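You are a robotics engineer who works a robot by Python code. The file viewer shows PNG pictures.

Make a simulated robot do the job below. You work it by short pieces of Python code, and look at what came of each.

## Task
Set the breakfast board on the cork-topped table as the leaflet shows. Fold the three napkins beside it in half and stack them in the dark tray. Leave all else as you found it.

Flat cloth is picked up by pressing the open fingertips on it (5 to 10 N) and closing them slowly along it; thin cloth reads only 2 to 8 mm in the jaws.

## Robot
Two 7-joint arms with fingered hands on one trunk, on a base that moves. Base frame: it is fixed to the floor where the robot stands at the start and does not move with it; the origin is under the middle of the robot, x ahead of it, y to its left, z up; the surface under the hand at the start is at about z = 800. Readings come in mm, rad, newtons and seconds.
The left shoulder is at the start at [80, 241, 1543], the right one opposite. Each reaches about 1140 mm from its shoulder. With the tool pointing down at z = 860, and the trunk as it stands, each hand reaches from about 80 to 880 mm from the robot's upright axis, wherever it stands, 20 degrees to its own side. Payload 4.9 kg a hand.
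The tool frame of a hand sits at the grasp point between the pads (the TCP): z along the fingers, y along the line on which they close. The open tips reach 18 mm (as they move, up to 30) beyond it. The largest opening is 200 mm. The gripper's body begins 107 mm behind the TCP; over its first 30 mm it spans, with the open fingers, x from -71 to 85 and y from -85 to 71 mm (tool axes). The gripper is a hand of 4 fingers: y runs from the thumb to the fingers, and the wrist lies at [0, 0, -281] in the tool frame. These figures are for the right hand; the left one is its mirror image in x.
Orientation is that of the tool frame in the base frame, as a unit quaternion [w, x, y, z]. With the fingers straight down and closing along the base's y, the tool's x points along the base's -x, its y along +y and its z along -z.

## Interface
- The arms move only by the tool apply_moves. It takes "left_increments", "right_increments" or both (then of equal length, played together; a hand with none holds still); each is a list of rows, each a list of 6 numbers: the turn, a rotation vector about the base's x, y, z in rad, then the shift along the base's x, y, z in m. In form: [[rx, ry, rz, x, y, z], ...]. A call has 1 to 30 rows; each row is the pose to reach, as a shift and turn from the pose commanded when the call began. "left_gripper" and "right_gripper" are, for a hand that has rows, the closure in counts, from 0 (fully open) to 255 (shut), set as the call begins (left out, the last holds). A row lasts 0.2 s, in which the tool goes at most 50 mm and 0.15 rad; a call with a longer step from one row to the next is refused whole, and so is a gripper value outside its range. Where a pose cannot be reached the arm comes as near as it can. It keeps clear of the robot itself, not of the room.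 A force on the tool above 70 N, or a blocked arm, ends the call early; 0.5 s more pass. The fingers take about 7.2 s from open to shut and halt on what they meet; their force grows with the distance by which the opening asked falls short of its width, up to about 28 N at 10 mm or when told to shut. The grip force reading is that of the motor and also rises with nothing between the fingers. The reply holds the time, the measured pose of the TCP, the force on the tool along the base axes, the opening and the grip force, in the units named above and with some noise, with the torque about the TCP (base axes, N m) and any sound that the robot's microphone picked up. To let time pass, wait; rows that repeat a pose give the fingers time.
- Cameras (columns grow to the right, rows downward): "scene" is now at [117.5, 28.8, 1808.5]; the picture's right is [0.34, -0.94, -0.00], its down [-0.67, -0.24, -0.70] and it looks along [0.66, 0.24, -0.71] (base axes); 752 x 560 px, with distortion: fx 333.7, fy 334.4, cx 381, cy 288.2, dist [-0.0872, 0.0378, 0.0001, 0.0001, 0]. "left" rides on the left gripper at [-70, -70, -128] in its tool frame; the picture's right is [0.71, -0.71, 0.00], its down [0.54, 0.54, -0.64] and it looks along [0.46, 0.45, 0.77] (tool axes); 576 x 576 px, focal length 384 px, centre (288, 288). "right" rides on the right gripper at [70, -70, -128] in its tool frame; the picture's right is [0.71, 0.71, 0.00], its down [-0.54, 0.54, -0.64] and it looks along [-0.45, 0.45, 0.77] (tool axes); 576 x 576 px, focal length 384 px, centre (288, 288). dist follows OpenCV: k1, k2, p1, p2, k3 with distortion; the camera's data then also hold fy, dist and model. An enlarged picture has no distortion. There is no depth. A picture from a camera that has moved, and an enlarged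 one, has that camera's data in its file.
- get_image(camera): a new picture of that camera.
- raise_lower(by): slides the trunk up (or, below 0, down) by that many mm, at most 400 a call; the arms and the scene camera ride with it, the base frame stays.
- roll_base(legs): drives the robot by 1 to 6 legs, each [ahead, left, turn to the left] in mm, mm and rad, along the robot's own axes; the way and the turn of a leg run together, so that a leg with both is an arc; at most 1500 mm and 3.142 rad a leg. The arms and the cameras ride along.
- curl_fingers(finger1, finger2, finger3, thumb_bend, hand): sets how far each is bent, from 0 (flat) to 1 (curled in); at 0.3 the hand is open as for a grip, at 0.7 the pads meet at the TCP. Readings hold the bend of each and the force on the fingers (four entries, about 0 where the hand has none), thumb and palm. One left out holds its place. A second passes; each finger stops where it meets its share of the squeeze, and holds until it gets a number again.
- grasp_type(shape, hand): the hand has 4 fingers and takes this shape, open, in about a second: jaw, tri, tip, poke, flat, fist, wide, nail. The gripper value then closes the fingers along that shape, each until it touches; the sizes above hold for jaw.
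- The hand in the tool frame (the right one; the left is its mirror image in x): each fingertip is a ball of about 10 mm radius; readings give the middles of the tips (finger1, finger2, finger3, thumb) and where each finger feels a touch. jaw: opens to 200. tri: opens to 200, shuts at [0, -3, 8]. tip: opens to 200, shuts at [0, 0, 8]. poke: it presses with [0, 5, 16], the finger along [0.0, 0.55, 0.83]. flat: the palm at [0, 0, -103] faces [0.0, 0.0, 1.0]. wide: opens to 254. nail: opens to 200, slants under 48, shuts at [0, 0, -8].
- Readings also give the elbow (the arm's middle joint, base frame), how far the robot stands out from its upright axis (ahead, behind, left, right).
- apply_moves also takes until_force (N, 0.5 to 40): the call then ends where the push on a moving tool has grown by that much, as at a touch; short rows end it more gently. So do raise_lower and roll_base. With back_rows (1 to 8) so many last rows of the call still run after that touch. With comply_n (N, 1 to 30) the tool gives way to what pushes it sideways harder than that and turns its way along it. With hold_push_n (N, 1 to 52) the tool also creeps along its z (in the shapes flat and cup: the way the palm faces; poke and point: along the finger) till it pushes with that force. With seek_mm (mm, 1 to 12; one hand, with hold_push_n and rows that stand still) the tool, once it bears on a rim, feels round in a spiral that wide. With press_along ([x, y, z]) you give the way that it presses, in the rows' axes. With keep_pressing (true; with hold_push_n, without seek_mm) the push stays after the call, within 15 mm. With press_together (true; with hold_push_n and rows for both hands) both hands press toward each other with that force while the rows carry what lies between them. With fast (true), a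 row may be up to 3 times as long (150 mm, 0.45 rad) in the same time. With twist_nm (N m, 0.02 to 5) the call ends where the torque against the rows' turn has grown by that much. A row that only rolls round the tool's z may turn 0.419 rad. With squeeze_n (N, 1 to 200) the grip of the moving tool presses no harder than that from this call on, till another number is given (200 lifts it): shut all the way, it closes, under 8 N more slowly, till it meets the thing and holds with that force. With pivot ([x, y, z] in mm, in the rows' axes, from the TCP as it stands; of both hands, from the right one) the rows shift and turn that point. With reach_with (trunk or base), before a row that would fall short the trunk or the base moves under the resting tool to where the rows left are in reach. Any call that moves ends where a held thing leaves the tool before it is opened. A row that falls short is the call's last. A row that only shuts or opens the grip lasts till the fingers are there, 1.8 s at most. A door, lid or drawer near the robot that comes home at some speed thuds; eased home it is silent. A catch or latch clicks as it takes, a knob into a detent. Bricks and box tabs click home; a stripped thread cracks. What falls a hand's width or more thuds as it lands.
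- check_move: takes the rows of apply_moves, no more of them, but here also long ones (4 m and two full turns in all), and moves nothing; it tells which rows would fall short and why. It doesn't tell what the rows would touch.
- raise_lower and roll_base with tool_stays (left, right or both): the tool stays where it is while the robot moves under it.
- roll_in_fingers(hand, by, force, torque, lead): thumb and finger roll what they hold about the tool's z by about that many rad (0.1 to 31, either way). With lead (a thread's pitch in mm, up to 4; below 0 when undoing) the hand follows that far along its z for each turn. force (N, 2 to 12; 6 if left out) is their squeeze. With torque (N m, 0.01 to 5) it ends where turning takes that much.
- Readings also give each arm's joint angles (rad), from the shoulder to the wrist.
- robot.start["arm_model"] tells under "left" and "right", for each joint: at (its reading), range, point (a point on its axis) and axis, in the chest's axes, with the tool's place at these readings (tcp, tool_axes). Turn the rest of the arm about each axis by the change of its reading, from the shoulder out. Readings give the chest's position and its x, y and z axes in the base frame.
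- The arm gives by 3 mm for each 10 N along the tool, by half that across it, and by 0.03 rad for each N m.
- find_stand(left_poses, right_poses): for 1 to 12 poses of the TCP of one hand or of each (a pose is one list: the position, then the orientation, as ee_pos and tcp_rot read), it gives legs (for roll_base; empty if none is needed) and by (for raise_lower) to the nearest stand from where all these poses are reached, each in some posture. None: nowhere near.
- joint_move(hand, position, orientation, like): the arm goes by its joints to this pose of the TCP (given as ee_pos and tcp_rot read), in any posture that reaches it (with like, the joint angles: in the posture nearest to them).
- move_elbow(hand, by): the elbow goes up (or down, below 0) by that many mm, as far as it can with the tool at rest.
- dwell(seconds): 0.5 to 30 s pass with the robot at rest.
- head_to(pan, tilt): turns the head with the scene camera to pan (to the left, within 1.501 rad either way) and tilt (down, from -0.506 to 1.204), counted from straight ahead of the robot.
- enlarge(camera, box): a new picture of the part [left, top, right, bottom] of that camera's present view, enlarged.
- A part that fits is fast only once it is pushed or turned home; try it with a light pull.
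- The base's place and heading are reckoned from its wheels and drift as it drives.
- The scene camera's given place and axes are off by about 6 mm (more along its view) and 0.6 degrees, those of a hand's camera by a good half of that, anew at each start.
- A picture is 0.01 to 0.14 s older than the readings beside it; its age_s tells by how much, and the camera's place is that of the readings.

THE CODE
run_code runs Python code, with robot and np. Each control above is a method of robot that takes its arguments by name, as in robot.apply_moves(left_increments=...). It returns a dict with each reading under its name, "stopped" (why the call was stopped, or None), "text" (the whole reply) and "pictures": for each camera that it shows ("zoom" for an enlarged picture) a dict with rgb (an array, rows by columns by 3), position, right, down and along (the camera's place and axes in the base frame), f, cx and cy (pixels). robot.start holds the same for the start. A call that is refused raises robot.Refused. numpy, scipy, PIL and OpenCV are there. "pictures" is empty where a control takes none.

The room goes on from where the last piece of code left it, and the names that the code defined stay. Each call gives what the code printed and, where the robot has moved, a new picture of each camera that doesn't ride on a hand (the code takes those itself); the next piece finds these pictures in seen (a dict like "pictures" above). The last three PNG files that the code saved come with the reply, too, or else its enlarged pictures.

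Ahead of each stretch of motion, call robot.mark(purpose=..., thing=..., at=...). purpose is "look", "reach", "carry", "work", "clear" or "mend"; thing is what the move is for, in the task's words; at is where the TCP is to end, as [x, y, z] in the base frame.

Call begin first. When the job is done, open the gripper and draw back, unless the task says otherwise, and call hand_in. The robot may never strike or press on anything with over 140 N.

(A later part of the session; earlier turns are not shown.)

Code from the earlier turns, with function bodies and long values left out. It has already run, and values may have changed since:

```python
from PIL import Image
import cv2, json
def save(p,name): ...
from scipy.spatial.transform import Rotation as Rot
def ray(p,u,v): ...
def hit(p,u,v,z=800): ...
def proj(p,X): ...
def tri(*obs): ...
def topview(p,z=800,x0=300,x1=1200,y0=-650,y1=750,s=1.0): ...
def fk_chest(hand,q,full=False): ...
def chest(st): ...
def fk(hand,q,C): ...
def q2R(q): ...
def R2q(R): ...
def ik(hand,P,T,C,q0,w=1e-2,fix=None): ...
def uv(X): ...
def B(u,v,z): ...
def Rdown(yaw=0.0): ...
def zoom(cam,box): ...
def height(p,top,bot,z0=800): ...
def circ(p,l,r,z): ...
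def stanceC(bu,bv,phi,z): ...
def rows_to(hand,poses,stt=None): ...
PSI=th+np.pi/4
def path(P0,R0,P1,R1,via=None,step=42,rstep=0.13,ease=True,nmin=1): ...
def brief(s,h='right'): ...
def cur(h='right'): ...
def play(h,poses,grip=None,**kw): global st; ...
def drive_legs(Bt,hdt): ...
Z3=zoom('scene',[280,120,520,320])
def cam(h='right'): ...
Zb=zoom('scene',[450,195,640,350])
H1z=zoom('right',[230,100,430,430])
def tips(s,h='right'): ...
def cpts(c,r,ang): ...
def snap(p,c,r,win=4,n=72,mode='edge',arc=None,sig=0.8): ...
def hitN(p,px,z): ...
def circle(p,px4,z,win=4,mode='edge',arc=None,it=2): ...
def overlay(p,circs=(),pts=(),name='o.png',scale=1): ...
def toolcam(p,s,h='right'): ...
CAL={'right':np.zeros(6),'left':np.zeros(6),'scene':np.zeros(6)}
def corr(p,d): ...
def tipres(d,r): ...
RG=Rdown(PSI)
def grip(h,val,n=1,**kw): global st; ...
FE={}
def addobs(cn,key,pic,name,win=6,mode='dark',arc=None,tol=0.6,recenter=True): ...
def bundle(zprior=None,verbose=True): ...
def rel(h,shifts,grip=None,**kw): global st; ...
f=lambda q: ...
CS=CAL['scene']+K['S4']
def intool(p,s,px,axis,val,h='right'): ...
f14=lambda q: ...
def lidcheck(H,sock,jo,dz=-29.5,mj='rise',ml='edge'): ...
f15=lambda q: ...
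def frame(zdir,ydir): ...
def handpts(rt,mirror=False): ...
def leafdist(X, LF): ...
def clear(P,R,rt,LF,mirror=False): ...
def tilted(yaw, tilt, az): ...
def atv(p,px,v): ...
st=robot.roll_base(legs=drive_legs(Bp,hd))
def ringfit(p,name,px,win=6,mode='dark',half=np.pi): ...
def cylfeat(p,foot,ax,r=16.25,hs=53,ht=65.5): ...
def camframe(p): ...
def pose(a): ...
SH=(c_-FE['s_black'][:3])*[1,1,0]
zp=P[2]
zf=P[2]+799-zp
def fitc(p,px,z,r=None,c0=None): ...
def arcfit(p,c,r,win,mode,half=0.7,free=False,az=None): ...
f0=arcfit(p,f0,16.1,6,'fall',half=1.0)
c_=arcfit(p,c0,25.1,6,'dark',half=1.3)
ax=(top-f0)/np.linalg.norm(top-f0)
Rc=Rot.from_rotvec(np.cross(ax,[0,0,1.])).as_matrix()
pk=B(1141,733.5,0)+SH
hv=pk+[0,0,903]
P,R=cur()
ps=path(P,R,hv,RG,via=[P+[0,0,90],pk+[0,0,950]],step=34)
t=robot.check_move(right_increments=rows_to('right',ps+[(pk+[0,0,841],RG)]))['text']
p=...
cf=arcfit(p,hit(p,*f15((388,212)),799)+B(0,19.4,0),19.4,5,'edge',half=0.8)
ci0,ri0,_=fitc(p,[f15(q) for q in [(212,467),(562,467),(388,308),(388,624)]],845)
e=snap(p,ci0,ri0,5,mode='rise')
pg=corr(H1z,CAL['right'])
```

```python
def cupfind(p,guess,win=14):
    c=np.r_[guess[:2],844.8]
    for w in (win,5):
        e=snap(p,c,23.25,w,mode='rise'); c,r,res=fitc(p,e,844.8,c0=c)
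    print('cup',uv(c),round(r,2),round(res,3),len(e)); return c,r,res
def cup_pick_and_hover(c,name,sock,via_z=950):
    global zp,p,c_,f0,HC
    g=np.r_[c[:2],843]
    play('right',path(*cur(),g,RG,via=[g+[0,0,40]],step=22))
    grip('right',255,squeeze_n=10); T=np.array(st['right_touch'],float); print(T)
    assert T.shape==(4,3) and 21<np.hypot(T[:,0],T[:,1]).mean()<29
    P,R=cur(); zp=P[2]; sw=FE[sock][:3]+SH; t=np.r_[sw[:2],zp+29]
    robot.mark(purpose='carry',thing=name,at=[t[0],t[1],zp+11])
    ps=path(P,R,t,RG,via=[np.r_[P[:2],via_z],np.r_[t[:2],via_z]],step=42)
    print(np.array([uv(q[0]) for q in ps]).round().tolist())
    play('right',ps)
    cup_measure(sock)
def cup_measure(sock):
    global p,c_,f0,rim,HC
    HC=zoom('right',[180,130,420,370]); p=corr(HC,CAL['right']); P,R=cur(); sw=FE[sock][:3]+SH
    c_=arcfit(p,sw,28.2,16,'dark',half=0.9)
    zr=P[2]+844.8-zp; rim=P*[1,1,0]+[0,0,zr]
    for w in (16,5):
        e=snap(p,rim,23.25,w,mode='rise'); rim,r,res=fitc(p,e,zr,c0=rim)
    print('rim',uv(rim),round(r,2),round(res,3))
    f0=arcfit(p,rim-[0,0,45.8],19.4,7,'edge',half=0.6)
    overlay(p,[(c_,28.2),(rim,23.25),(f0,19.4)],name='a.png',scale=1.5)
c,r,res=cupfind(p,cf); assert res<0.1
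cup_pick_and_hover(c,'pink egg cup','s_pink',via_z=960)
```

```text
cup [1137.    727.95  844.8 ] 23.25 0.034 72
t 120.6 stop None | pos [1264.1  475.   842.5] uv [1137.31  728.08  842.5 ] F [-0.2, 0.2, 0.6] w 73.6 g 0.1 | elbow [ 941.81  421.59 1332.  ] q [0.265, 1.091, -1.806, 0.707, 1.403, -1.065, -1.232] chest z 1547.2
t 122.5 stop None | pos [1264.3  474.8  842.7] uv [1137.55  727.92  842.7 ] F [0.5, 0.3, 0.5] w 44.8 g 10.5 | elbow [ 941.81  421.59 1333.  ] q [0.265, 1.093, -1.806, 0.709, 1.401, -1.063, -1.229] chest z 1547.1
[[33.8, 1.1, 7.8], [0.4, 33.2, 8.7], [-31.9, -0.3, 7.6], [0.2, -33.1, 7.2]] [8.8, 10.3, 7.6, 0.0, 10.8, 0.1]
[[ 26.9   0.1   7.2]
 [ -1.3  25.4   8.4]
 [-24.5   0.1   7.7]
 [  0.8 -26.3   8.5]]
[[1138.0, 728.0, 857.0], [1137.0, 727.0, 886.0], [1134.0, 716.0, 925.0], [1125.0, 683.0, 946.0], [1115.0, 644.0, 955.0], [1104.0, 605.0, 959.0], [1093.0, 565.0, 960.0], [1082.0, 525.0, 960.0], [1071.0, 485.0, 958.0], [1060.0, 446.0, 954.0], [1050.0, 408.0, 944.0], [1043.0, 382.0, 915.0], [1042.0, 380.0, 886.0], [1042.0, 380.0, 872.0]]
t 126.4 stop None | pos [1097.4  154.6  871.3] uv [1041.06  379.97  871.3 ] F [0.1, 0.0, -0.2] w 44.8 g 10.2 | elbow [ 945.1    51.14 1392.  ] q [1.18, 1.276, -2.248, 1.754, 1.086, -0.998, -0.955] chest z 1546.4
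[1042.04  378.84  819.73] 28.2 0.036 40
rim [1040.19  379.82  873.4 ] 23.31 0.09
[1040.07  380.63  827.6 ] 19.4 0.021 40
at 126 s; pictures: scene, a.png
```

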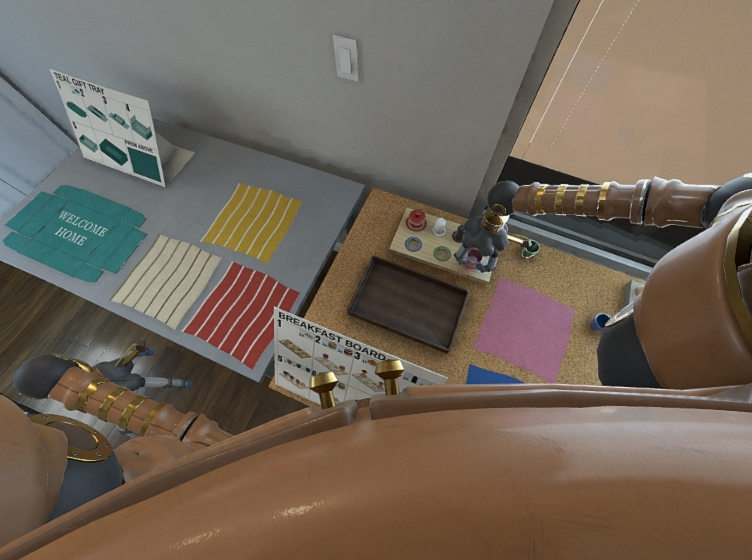

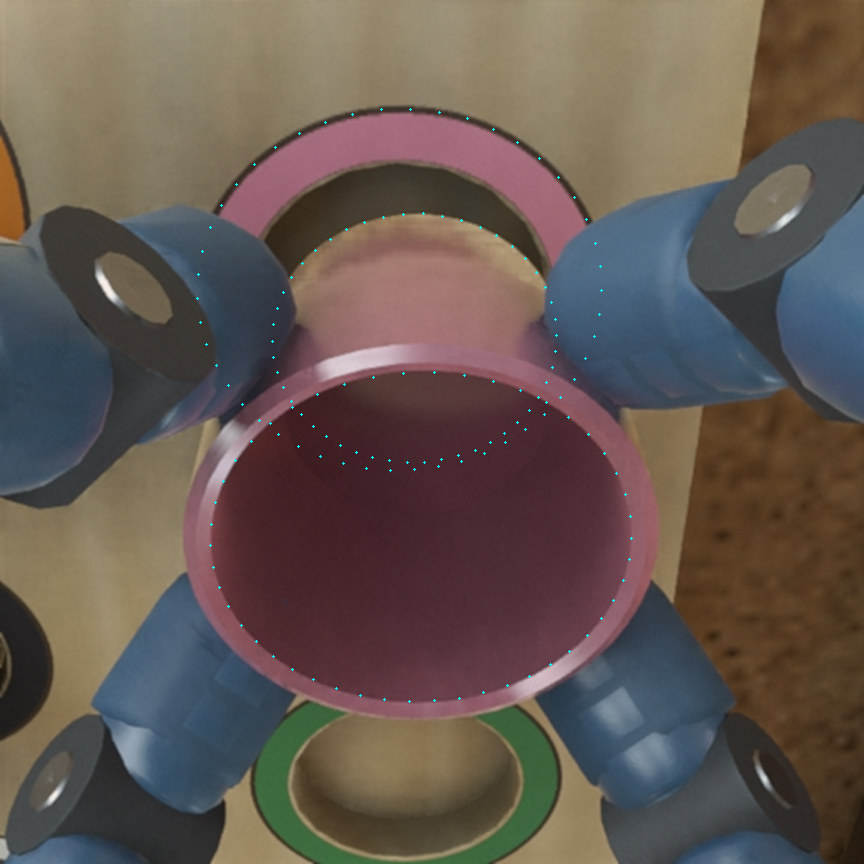

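```python
def cup_insert(name,dv=0.0):
    d=c_-f0+B(0,dv,0); dx,dy=d[:2]; assert np.hypot(dx,dy)<5; z0=cur()[0][2]
    rel('right',[[dx*.6,dy*.6,-1.5]]+[[dx,dy,-k] for k in (3,6,9,12,15,17,19,21,23,25)],until_force=5)
    zf=f0[2]-(z0-cur()[0][2]); print('foot z',zf)
    save(zoom('right',[180,130,420,370]),'b.png')
    assert zf<812.5
    robot.mark(purpose='clear',thing=name,at=(cur()[0]+[0,0,70]).tolist())
    grip('right',168)
def goto_cup(guess,name,via_z=945):
    global p,HV
    hv=guess*[1,1,0]+[0,0,900]
    robot.mark(purpose='reach',thing=name,at=[guess[0],guess[1],843])
    P,R=cur(); ps=path(P,R,hv,RG,via=[np.r_[P[:2],via_z],np.r_[hv[:2],via_z-10]],step=42)
    print(np.array([uv(q[0]) for q in ps]).round().tolist())
    t=robot.check_move(right_increments=rows_to('right',ps+[(hv-[0,0,57],RG)]))['text']; print(t[:200]); assert t.startswith('every')
    play('right',ps,grip=160)
    HV=zoom('right',[190,90,410,310]); p=corr(HV,CAL['right']); c,r,res=cupfind(p,guess,win=22)
    overlay(p,[(c,r),(c-[0,0,45.8],19.4)],name='a.png',scale=1.3); return c,r,res
cup_insert('pink egg cup',0.2)
c,r,res=goto_cup(B(1173,214.5,0)+SH,'green egg cup')
```

```text
t 128.8 stop stopped in row 10 (right hand): the force on the tool changed by as much as was asked; the commanded pose now lies on the row's line, as far along as the tool got | pos [1099.7  152.1  854.5] uv [1043.83  378.    854.5 ] F [-1.2, 1.1, 1.4] w 45.1 g 9.9 | elbow [ 943.08   55.82 1381.  ] q [1.173, 1.251, -2.258, 1.71, 1.079, -0.981, -0.972] chest z 1546.3
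foot z 810.8
t 130.3 stop None | pos [1099.7  152.4  854. ] uv [1043.77  378.3   854.  ] F [-0.6, 0.8, -0.4] w 67.3 g 0.0 | elbow [ 943.08   55.82 1381.  ] q [1.173, 1.251, -2.258, 1.71, 1.079, -0.981, -0.972] chest z 1546.4
[[43.4, 0.4, 8.9], [-0.3, 43.5, 8.6], [-43.6, -0.1, 8.1], [0.4, -44.3, 8.2]] [0.1, 0.0, 0.0, 0.0, 0.0, 0.0]
[[1044.0, 378.0, 867.0], [1044.0, 378.0, 892.0], [1052.0, 367.0, 925.0], [1072.0, 340.0, 938.0], [1093.0, 311.0, 941.0], [1114.0, 281.0, 939.0], [1136.0, 252.0, 936.0], [1157.0, 223.0, 929.0], [1167.0, 210.0, 913.0], [1167.0, 210.0, 900.0]]
every row is in reach
right fingertips at the last pose, as now bent (base frame): [[1148.0, -62.0, 834.0], [1160.0, -2.0, 835.0], [1220.0, -15.0, 836.0], [1208.0, -75.0, 835.0]]
t 133.1 stop None | pos [1184.8  -38.4  900.3] uv [1166.78  209.43  900.3 ] F [-1.2, 0.4, -0.1] w 73.6 g 0.2 | elbow [ 915.91  -13.36 1433.  ] q [1.342, 1.367, -2.197, 1.491, 1.374, -0.935, -1.499] chest z 1546.6
cup [1165.    210.04  844.8 ] 23.2 0.035 63
at 133 s; pictures: scene, b.png, a.png
```

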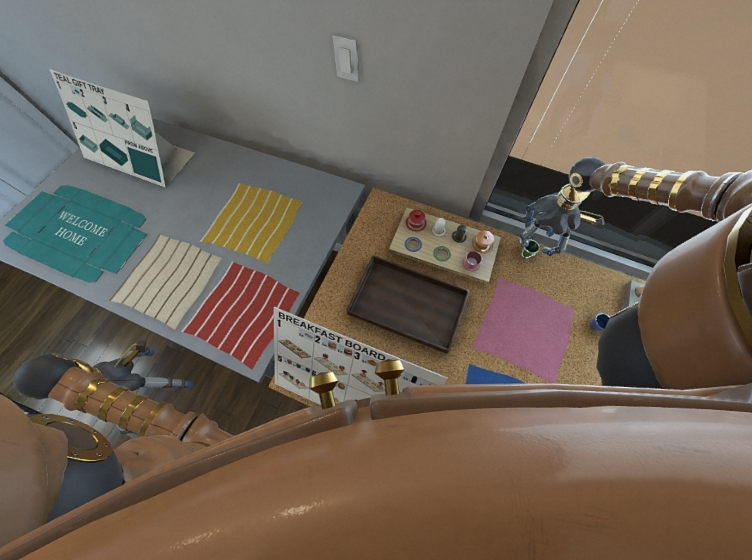

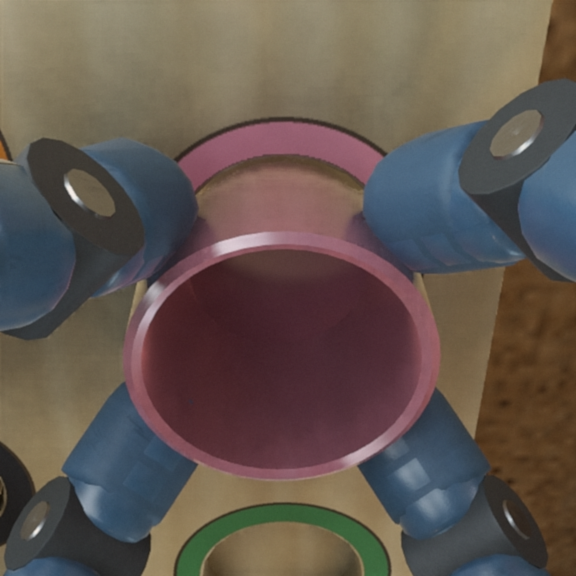

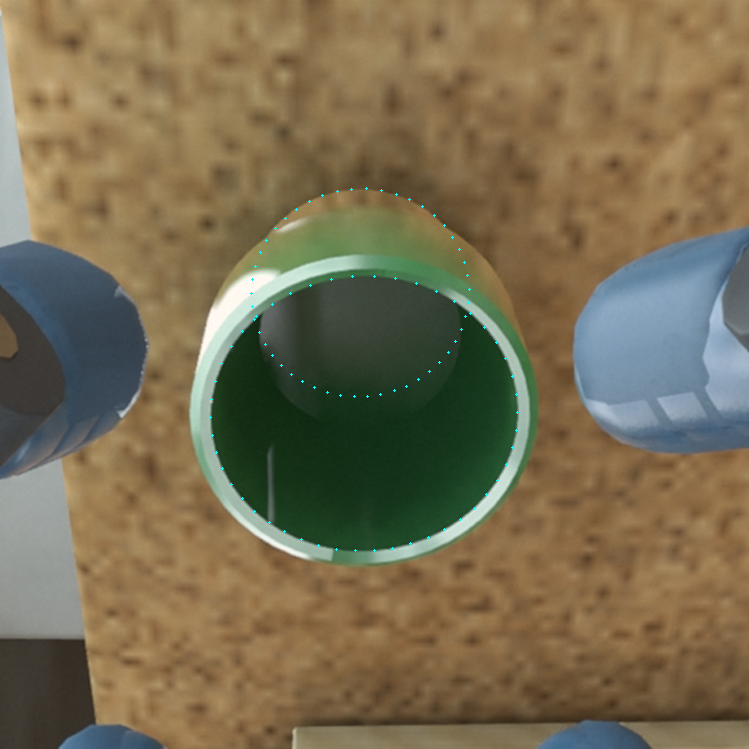

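```python
cup_pick_and_hover(c,'green egg cup','s_green',via_z=962)
```

```text
t 134.6 stop None | pos [1182.8  -38.   843.2] uv [1164.74  209.4   843.2 ] F [0.8, 0.4, 1.5] w 73.6 g 0.1 | elbow [ 917.4     8.43 1394.  ] q [1.302, 1.281, -2.231, 1.365, 1.367, -0.883, -1.553] chest z 1546.3
t 136.5 stop None | pos [1182.8  -37.4  843. ] uv [1164.61  209.99  843.  ] F [0.6, 0.7, 1.4] w 44.4 g 9.7 | elbow [ 917.4     8.43 1394.  ] q [1.302, 1.281, -2.231, 1.365, 1.365, -0.881, -1.55] chest z 1546.3
[[31.5, 0.8, 8.4], [-0.4, 35.1, 7.9], [-32.7, -0.3, 7.7], [0.1, -31.1, 7.8]] [9.7, 9.6, 8.2, 0.0, 10.9, 0.1]
[[ 24.9   1.1   8. ]
 [ -1.2  27.9   7.8]
 [-26.4   1.1   7.8]
 [  1.2 -23.8   8. ]]
[[1165.0, 210.0, 857.0], [1165.0, 210.0, 885.0], [1161.0, 218.0, 923.0], [1148.0, 245.0, 948.0], [1132.0, 280.0, 957.0], [1115.0, 316.0, 961.0], [1099.0, 352.0, 962.0], [1082.0, 388.0, 961.0], [1065.0, 424.0, 956.0], [1049.0, 459.0, 945.0], [1040.0, 479.0, 914.0], [1040.0, 480.0, 886.0], [1040.0, 480.0, 872.0]]
t 139.5 stop None | pos [1116.5  252.7  872.2] uv [1039.29  479.89  872.2 ] F [0.2, -0.7, -1.4] w 44.4 g 9.3 | elbow [ 976.41  134.5  1378.  ] q [0.972, 1.236, -2.176, 1.672, 1.11, -1.047, -0.845] chest z 1547.0
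[1040.2   478.84  819.73] 28.2 0.029 40
rim [1038.04  482.3   874.  ] 23.21 0.067
[1038.25  482.55  828.2 ] 19.4 0.037 40
at 139 s; pictures: scene, a.png
```

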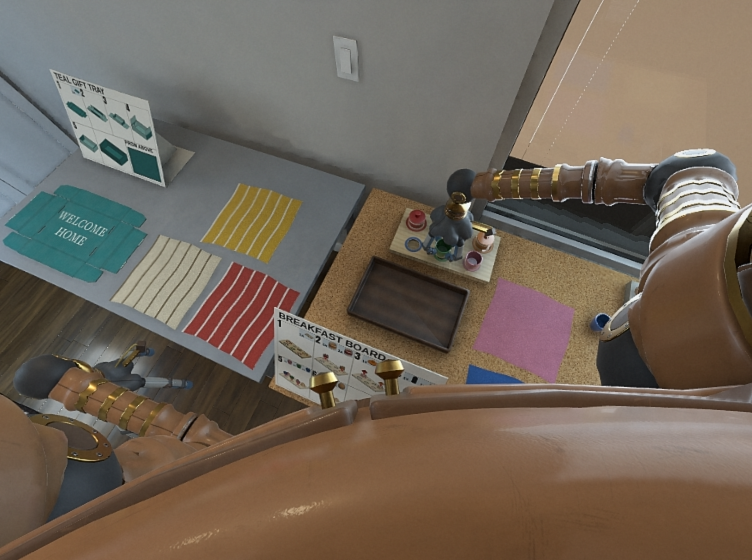

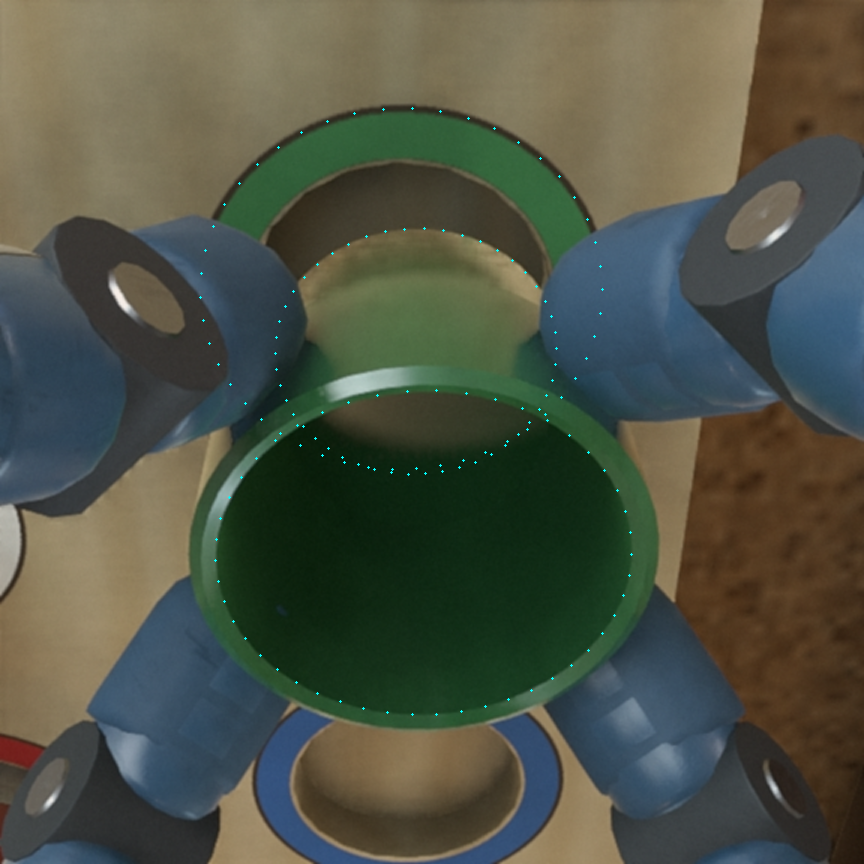

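```python
cup_insert('green egg cup',0.15)
c,r,res=goto_cup(B(997,-46,0)+SH+B(-1,0,0),'blue egg cup',via_z=950)
Hall=cam(); save(Hall,'c.png')
```

```text
t 142.0 stop stopped in row 10 (right hand): the force on the tool changed by as much as was asked; the commanded pose now lies on the row's line, as far along as the tool got | pos [1118.4  249.1  854.5] uv [1041.9   476.77  854.5 ] F [-0.7, 1.3, 0.4] w 44.8 g 9.5 | elbow [ 971.88  136.6  1367.  ] q [0.97, 1.21, -2.185, 1.632, 1.098, -1.028, -0.866] chest z 1546.9
foot z 810.5
t 143.4 stop None | pos [1118.3  248.9  854.3] uv [1041.85  476.55  854.3 ] F [-0.2, 1.3, -0.8] w 68.1 g 0.0 | elbow [ 971.88  136.6  1367.  ] q [0.972, 1.21, -2.187, 1.632, 1.096, -1.026, -0.864] chest z 1547.0
[[45.1, -0.2, 7.9], [0.1, 44.6, 8.2], [-44.1, 0.3, 8.3], [0.4, -44.0, 8.1]] [0.0, 0.0, 0.0, 0.1, 0.0, 0.0]
[[1042.0, 477.0, 868.0], [1042.0, 475.0, 897.0], [1039.0, 450.0, 926.0], [1035.0, 411.0, 937.0], [1031.0, 372.0, 941.0], [1028.0, 332.0, 944.0], [1024.0, 291.0, 945.0], [1020.0, 251.0, 945.0], [1016.0, 211.0, 945.0], [1012.0, 171.0, 944.0], [1008.0, 131.0, 943.0], [1004.0, 91.0, 941.0], [1000.0, 51.0, 939.0], [996.0, 11.0, 936.0], [992.0, -29.0, 929.0], [990.0, -50.0, 914.0], [990.0, -51.0, 900.0]]
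every row is in reach
right fingertips at the last pose, as now bent (base frame): [[920.0, -280.0, 835.0], [933.0, -219.0, 834.0], [994.0, -232.0, 834.0], [981.0, -293.0, 835.0]]
t 147.2 stop None | pos [ 957.1 -257.1  899.3] uv [989.67 -51.93 899.3 ] F [-0.3, -0.5, -0.8] w 74.0 g 0.1 | elbow [ 755.61 -148.75 1512.  ] q [1.803, 1.564, -2.492, 1.698, 1.391, -0.658, -1.787] chest z 1548.0
cup [990.12 -53.   844.8 ] 23.7 0.165 66
at 147 s; pictures: scene, b.png, a.png, c.png
```

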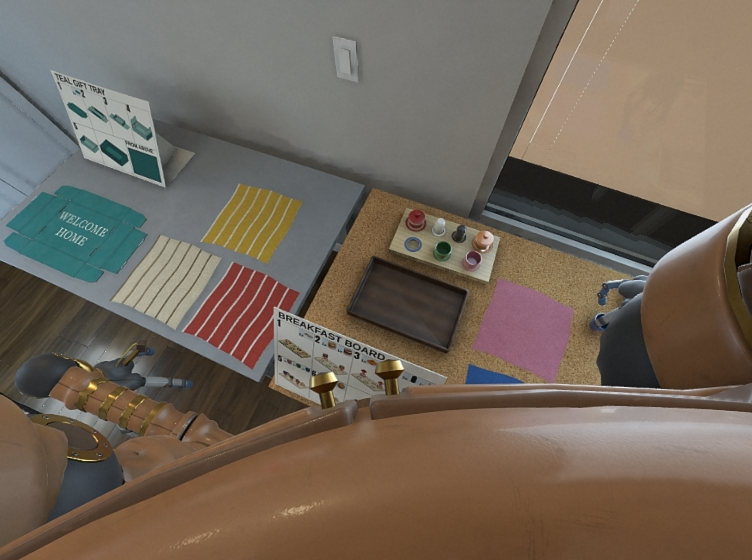

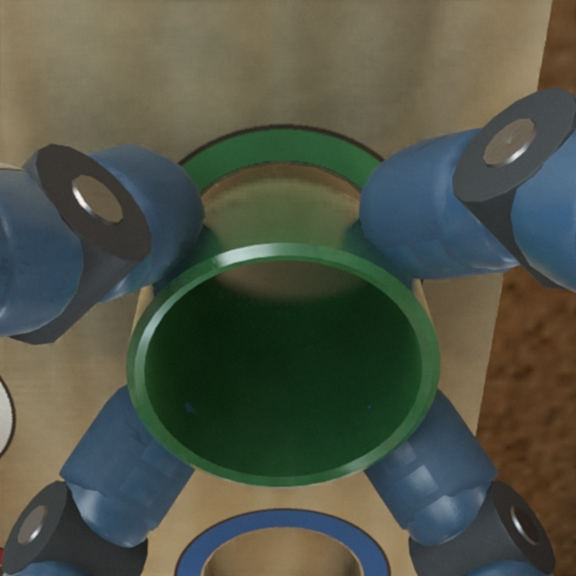

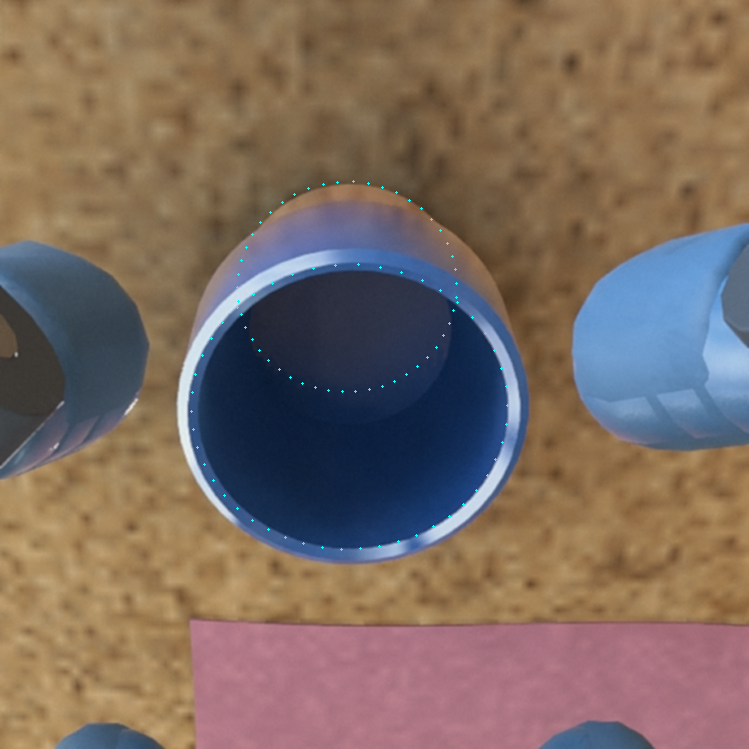

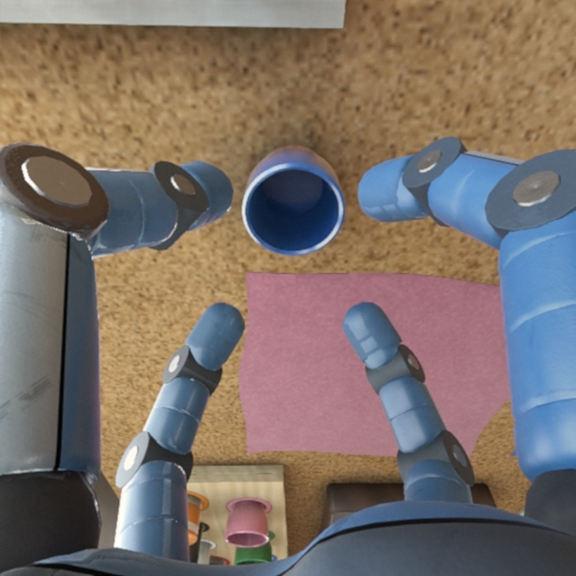

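```python
g=np.r_[c[:2]+B(-0.5,0.3,0)[:2],843]
play('right',path(*cur(),g,RG,via=[g+[0,0,40]],step=22))
grip('right',255,squeeze_n=10); T=np.array(st['right_touch'],float); print(T)
assert T.shape==(4,3) and 21<np.hypot(T[:,0],T[:,1]).mean()<29
P,R=cur(); zp=P[2]; sw=FE['s_blue'][:3]+SH+B(1,-1.5,0); t=np.r_[sw[:2],zp+29]
RB=Rdown(PSI+np.radians(7))
robot.mark(purpose='carry',thing='blue egg cup',at=[t[0],t[1],zp+11])
ps=path(P,R,t,RB,via=[np.r_[P[:2],950],np.r_[t[:2],962]],step=44)
print(np.array([uv(q[0]) for q in ps]).round().tolist())
play('right',ps); cup_measure('s_blue')
```

```text
t 148.7 stop None | pos [ 956.8 -256.9  843.6] uv [989.33 -51.8  843.6 ] F [-0.2, 2.1, 0.8] w 74.0 g 0.1 | elbow [ 764.49 -137.66 1465.  ] q [1.772, 1.461, -2.525, 1.578, 1.37, -0.623, -1.819] chest z 1547.9
t 150.5 stop None | pos [ 956.8 -257.1  843.6] uv [989.38 -52.   843.6 ] F [-0.2, 2.0, 0.7] w 50.3 g 10.4 | elbow [ 764.49 -137.66 1465.  ] q [1.772, 1.461, -2.525, 1.578, 1.37, -0.623, -1.817] chest z 1547.9
[[33.0, 0.1, 6.6], [0.2, 31.7, 7.7], [-32.6, -0.9, 7.4], [0.0, -33.5, 7.2]] [8.0, 8.4, 7.4, 0.0, 8.0, 0.0]
[[ 26.3  -1.4   7.2]
 [ -0.3  24.6   8.4]
 [-25.9  -0.7   6.7]
 [  1.9 -26.1   7.1]]
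[[989.0, -52.0, 858.0], [989.0, -51.0, 887.0], [991.0, -28.0, 920.0], [994.0, 10.0, 935.0], [997.0, 51.0, 942.0], [1001.0, 92.0, 947.0], [1004.0, 133.0, 951.0], [1007.0, 174.0, 953.0], [1010.0, 215.0, 955.0], [1013.0, 256.0, 956.0], [1017.0, 298.0, 957.0], [1020.0, 339.0, 957.0], [1023.0, 380.0, 956.0], [1026.0, 422.0, 955.0], [1029.0, 463.0, 953.0], [1033.0, 504.0, 949.0], [1036.0, 544.0, 940.0], [1038.0, 576.0, 916.0], [1038.0, 579.0, 887.0], [1038.0, 579.0, 873.0]]
t 155.7 stop None | pos [1136.6  349.2  872.2] uv [1038.84  578.46  872.2 ] F [0.7, -0.4, -1.3] w 50.3 g 9.9 | elbow [ 990.97  224.51 1369.  ] q [0.757, 1.208, -2.098, 1.529, 1.18, -1.065, -0.93] chest z 1547.1
[1038.3   579.03  819.73] 28.2 0.042 40
rim [1039.48  579.64  873.4 ] 23.35 0.085
[1038.98  579.81  827.6 ] 19.4 0.043 40
at 156 s; pictures: scene, a.png
```

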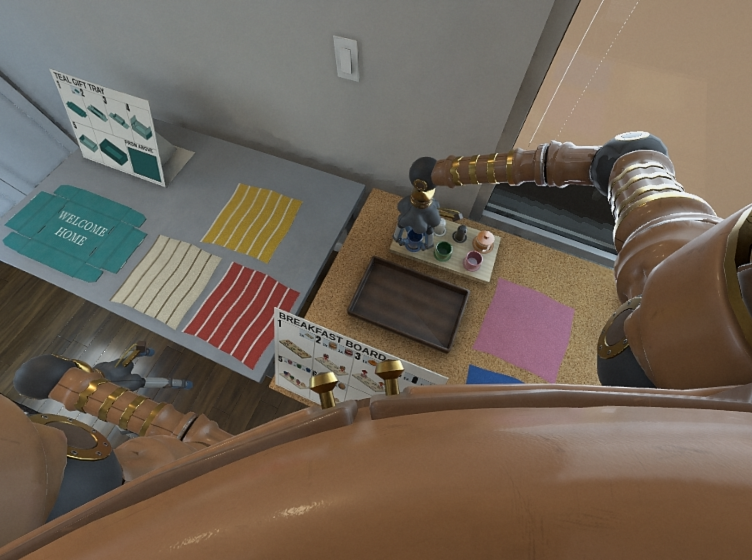

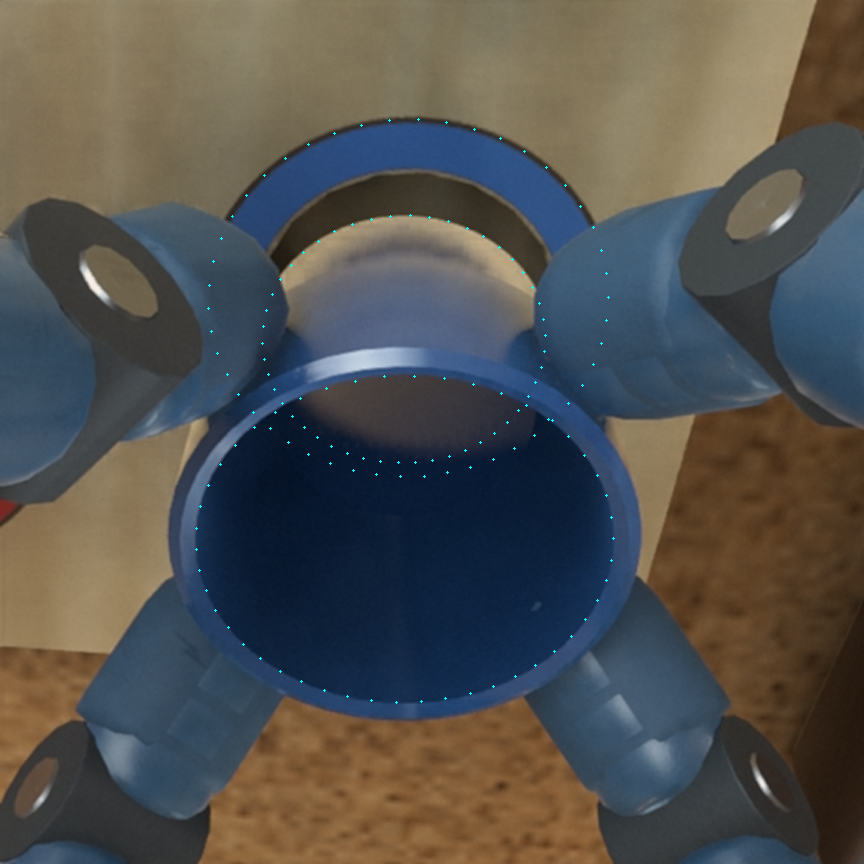

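```python
cup_insert('blue egg cup',0.15)
EG=[B(1009.5,-156.7,0),B(1079.3,-156.9,0),B(1148.5,-157.5,0)]; EG=[e+SH+B(-0.5,-1.5,0) for e in EG]
hv=EG[0]+[0,0,915]
robot.mark(purpose='reach',thing='egg',at=[hv[0],hv[1],850])
P,R=cur(); ps=path(P,R,hv,RG,via=[np.r_[P[:2],965],np.r_[hv[:2],950]],step=45)
print(np.array([uv(q[0]) for q in ps]).round().tolist())
t=robot.check_move(right_increments=rows_to('right',ps+[(hv-[0,0,65],RG)]))['text']; print(t[:300]); assert t.startswith('every')
play('right',ps)
HE=zoom('right',[60,60,400,330]); p=corr(HE,CAL['right']); overlay(p,[(e+[0,0,827],21.5) for e in EG],name='a.png',scale=1.6);
```

```text
t 158.2 stop stopped in row 10 (right hand): the force on the tool changed by as much as was asked; the commanded pose now lies on the row's line, as far along as the tool got | pos [1136.   349.1  855.3] uv [1038.27  578.24  855.3 ] F [0.5, 0.2, -0.1] w 49.6 g 9.6 | elbow [ 986.02  228.57 1358.  ] q [0.75, 1.182, -2.103, 1.492, 1.168, -1.049, -0.942] chest z 1547.1
foot z 810.6999999999999
t 159.5 stop None | pos [1136.   349.1  855. ] uv [1038.27  578.24  855.  ] F [0.7, 0.3, -1.1] w 68.8 g 0.0 | elbow [ 986.02  228.57 1358.  ] q [0.75, 1.182, -2.103, 1.491, 1.168, -1.049, -0.942] chest z 1547.1
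[[43.3, -0.1, 8.6], [-0.1, 45.0, 7.9], [-42.8, 0.6, 8.8], [-0.1, -43.2, 8.6]] [0.0, 0.0, 0.0, 0.0, 0.0, 0.1]
[[1038.0, 578.0, 870.0], [1038.0, 577.0, 900.0], [1037.0, 551.0, 932.0], [1035.0, 510.0, 945.0], [1033.0, 468.0, 951.0], [1031.0, 425.0, 955.0], [1029.0, 382.0, 957.0], [1027.0, 339.0, 958.0], [1025.0, 296.0, 958.0], [1023.0, 253.0, 958.0], [1021.0, 210.0, 958.0], [1019.0, 167.0, 957.0], [1016.0, 124.0, 956.0], [1014.0, 80.0, 954.0], [1012.0, 37.0, 953.0], [1010.0, -6.0, 951.0], [1008.0, -49.0, 949.0], [1006.0, -91.0, 946.0], [1004.0, -134.0, 941.0], [1003.0, -161.0, 930.0], [1003.0, -163.0, 915.0]]
every row is in reach
right fingertips at the last pose, as now bent (base frame): [[910.0, -393.0, 842.0], [922.0, -332.0, 841.0], [982.0, -345.0, 841.0], [970.0, -405.0, 842.0]]
t 164.7 stop None | pos [ 946.4 -369.3  914.2] uv [1002.59 -163.9   914.2 ] F [0.2, 0.3, 0.8] w 67.0 g 0.1 | elbow [ 734.93 -157.25 1515.  ] q [1.854, 1.567, -2.47, 1.473, 1.676, -0.679, -2.204] chest z 1548.6
at 165 s; pictures: scene, b.png, a.png
```

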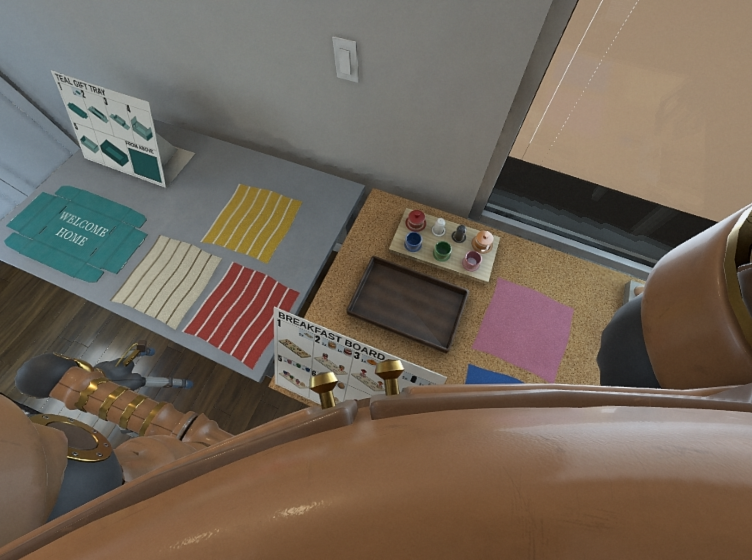

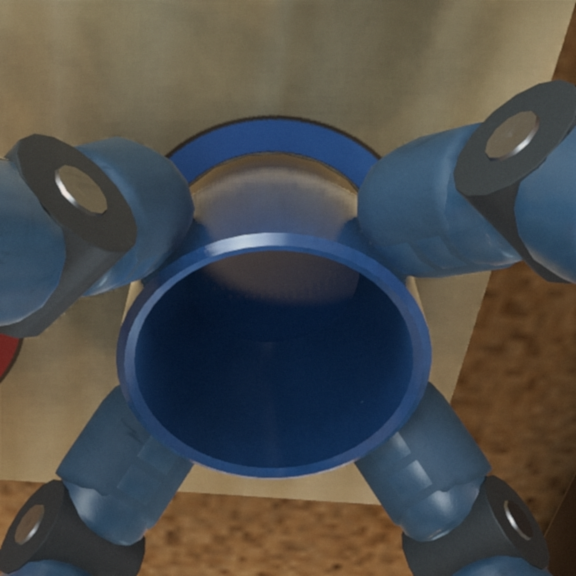

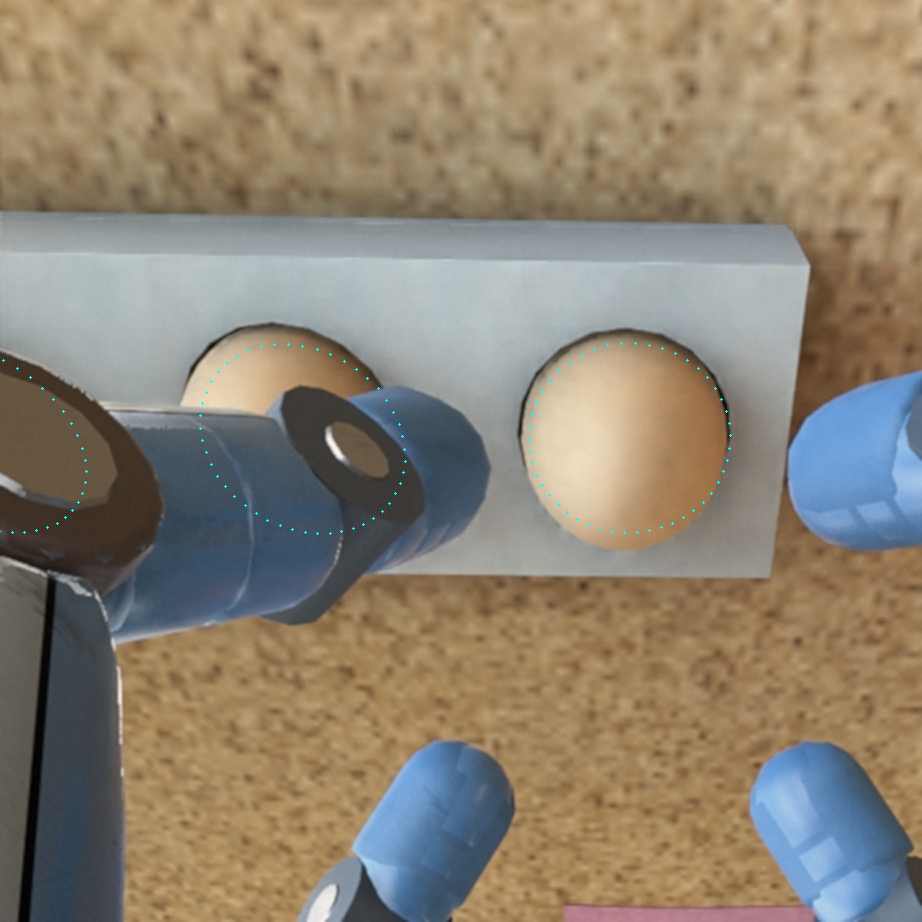

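```python
print('holder',height(p,f((809,265)),f((791,226)),799))
ZH=827.
ch,rh,_=fitc(p,[f(q) for q in [(519,432),(731,425),(626,329),(550,360),(703,360)]],ZH); print('hole',uv(ch),rh)
def support(p,px,c):
    o,d=ray(p,*px); hd_=d*[1,1,0]; s_=np.linalg.norm(hd_); hd_/=s_; n=hd_*(-d[2])+np.array([0,0,s_]); return s_,-d[2],(o-c)@n
s1_=support(p,f((628,549)),ch*[1,1,0]+[0,0,ZH]); print(s1_)
print('width',circ(p,f((524,440)),f((727,440)),ZH+2))
Zo=corr(Z3,np.zeros(6)); 
# first-stand scene zoom: egg 3, hole sides and top of outline
pb0=corr(Zb,CS); chb=(hit(pb0,487,300,ZH)); 
ch2,rh2,_=fitc(pb0,[(487,298),(492,314),(510,325),(530,320),(495,283)],ZH,rh); print(uv(ch2))
Hs=zoom('right',[230,130,370,290]); save(Hs,'a.png')
def crop(p,box,s,name):
    Image.fromarray(cv2.resize(p['rgb'][box[1]:box[3],box[0]:box[2]],None,fx=s,fy=s,interpolation=cv2.INTER_CUBIC)).save(name)
crop(Z3,(400,10,500,170),6,'b.png')
```

```text
holder (np.float64(826.5), array([ 968.07, -199.43,  799.  ]))
hole [1003.58 -164.87  827.  ] 22.566362689358403
(np.float64(0.5027856123561819), np.float64(0.8644111452356565), np.float64(23.84356353535286))
width (array([1003.55, -164.83,  829.  ]), np.float64(43.0))
[1010.78 -158.8   827.  ]
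at 165 s; pictures: a.png, b.png
```

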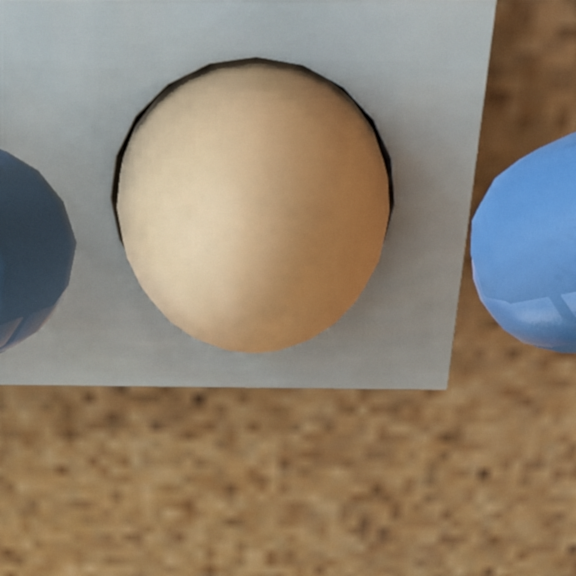

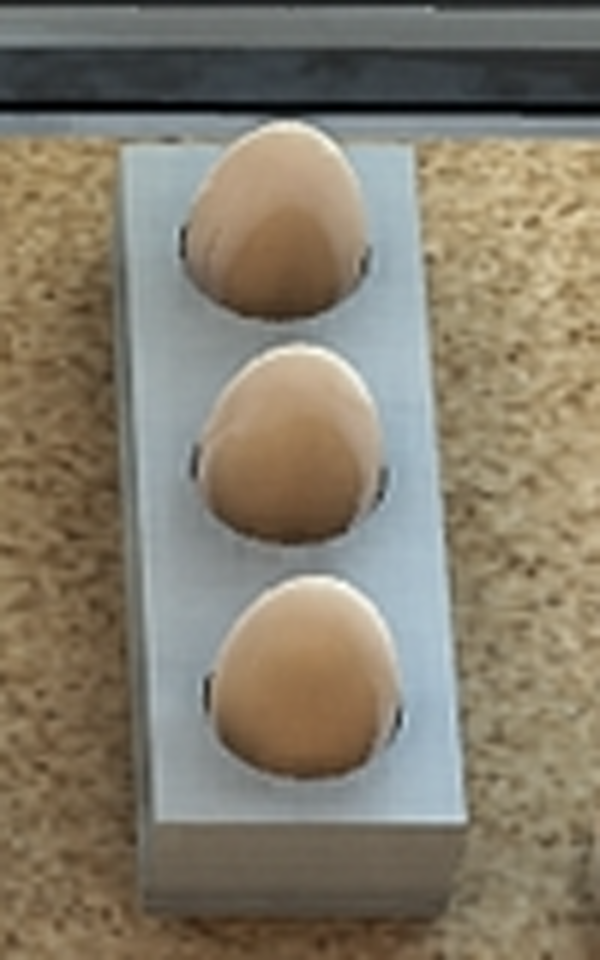

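```python
g=np.r_[ch[:2],850.5]
play('right',path(*cur(),g,RG,via=[g+[0,0,45]],step=22),grip=180)
grip('right',255,squeeze_n=5); print(st.get('right_touch'))
HE1=zoom('right',[190,160,410,380]); save(HE1,'a.png'); zp=cur()[0][2]
```

```text
t 166.2 stop None | pos [ 947.9 -369.8  850.9] uv [1004.16 -164.08  850.9 ] F [-0.7, 0.9, -1.3] w 58.5 g 0.1 | elbow [ 743.81 -146.16 1458.  ] q [1.826, 1.443, -2.484, 1.33, 1.677, -0.651, -2.265] chest z 1546.9
t 167.8 stop None | pos [ 947.6 -369.9  851.2] uv [1003.89 -164.24  851.2 ] F [-0.9, 0.6, 0.5] w 31.1 g 3.6 | elbow [ 743.81 -146.16 1458.  ] q [1.826, 1.445, -2.485, 1.332, 1.676, -0.649, -2.264] chest z 1546.9
[[29.2, -0.2, 8.1], [0.6, 27.5, 8.4], [-23.9, 0.1, 8.1], [0.3, -25.1, 7.6]] [4.0, 4.2, 2.7, 0.0, 4.8, 0.0]
[[20.9, -1.3, 10.7], [0.3, 19.0, 11.1], [-17.0, 0.0, 10.7], [-0.7, -17.2, 10.8]]
at 168 s; pictures: scene, a.png
```

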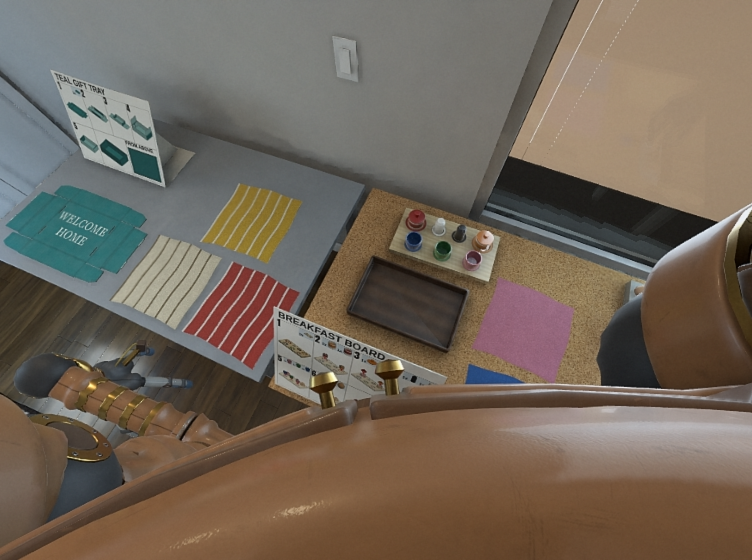

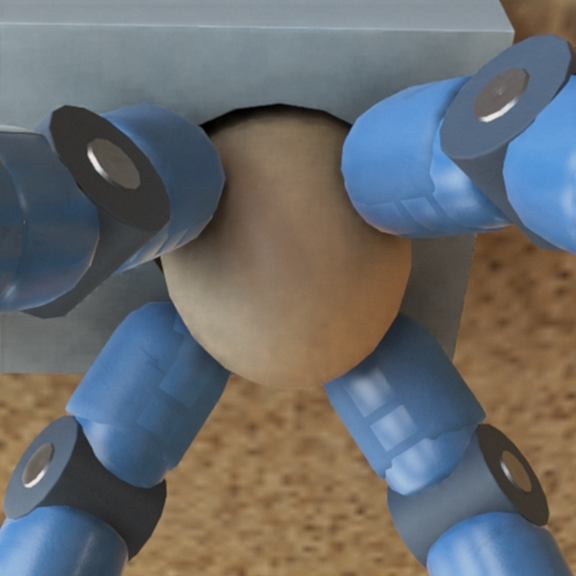

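```python
robot.mark(purpose='carry',thing='egg',at=B(1038,579,877).tolist())
rel('right',[[0,0,k] for k in (3,8,13,18)]); print(st['right_fingertips'],st.get('right_touch'),st['right_finger forces'])
HE2=zoom('right',[190,160,410,380]); save(HE2,'a.png')
```

```text
t 169.1 stop None | pos [ 947.3 -369.6  868.6] uv [1003.54 -164.01  868.6 ] F [-0.3, 2.0, -1.0] w 32.6 g 3.6 | elbow [ 739.54 -150.13 1473.  ] q [1.84, 1.478, -2.475, 1.375, 1.67, -0.661, -2.246] chest z 1546.9
[[28.3, -0.6, 8.2], [-1.2, 26.7, 8.2], [-25.3, 0.5, 8.1], [-0.7, -26.3, 7.7]] [[21.1, -0.9, 11.1], [-0.1, 20.7, 10.3], [-16.9, -0.2, 11.0], [0.1, -18.6, 12.1]] [3.7, 3.7, 2.4, 0.1, 3.5, 0.0]
at 169 s; pictures: scene, a.png
```

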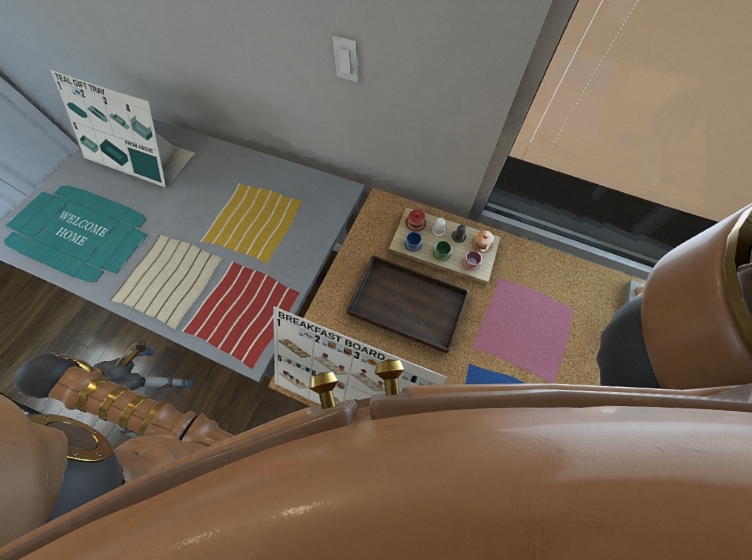

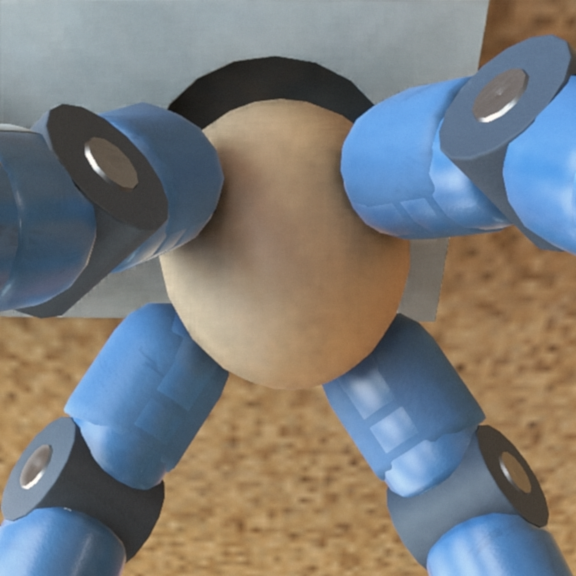

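```python
def egg_hover(cupc,z=903,via_z=950):
    global p,HG,zhov
    P,R=cur(); ft=np.array(st['right_fingertips']); offt=np.array([(ft[0,0]+ft[2,0])/2,(ft[1,1]+ft[3,1])/2,0]); o=RG@offt
    t=np.r_[cupc[:2]-o[:2],z]
    ps=path(P,R,t,RG,via=[np.r_[P[:2],via_z],np.r_[t[:2],via_z]],step=40)
    print(np.array([uv(q[0]) for q in ps]).round().tolist())
    play('right',ps); print(st.get('right_touch'))
    HG=zoom('right',[180,130,420,400]); p=corr(HG,CAL['right'])
    overlay(p,[(np.r_[cupc[:2],856.5],23.25),(np.r_[cupc[:2],856.5],26.2),(np.r_[cupc[:2],819.7],28.2)],name='a.png',scale=1.5)
egg_hover(B(1038.5,579.2,0))
```

```text
[[1004.0, -164.0, 882.0], [1004.0, -160.0, 908.0], [1005.0, -129.0, 929.0], [1007.0, -91.0, 937.0], [1009.0, -53.0, 942.0], [1011.0, -15.0, 945.0], [1013.0, 24.0, 947.0], [1015.0, 62.0, 948.0], [1016.0, 101.0, 949.0], [1018.0, 139.0, 950.0], [1020.0, 178.0, 950.0], [1022.0, 216.0, 950.0], [1024.0, 255.0, 950.0], [1026.0, 293.0, 950.0], [1028.0, 332.0, 949.0], [1030.0, 370.0, 949.0], [1031.0, 409.0, 948.0], [1033.0, 447.0, 946.0], [1035.0, 486.0, 944.0], [1037.0, 524.0, 941.0], [1039.0, 562.0, 934.0], [1040.0, 580.0, 916.0], [1040.0, 580.0, 903.0]]
t 174.8 stop None | pos [1138.   350.3  903.6] uv [1039.98  579.83  903.6 ] F [-1.4, 0.2, -0.8] w 31.4 g 3.9 | elbow [ 997.17  214.59 1386.  ] q [0.778, 1.248, -2.075, 1.595, 1.19, -1.096, -0.785] chest z 1546.8
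[[21.0, -0.1, 10.9], [0.1, 20.5, 11.2], [-16.8, -0.2, 10.5], [0.3, -18.0, 11.3]]
at 175 s; pictures: scene, a.png
```

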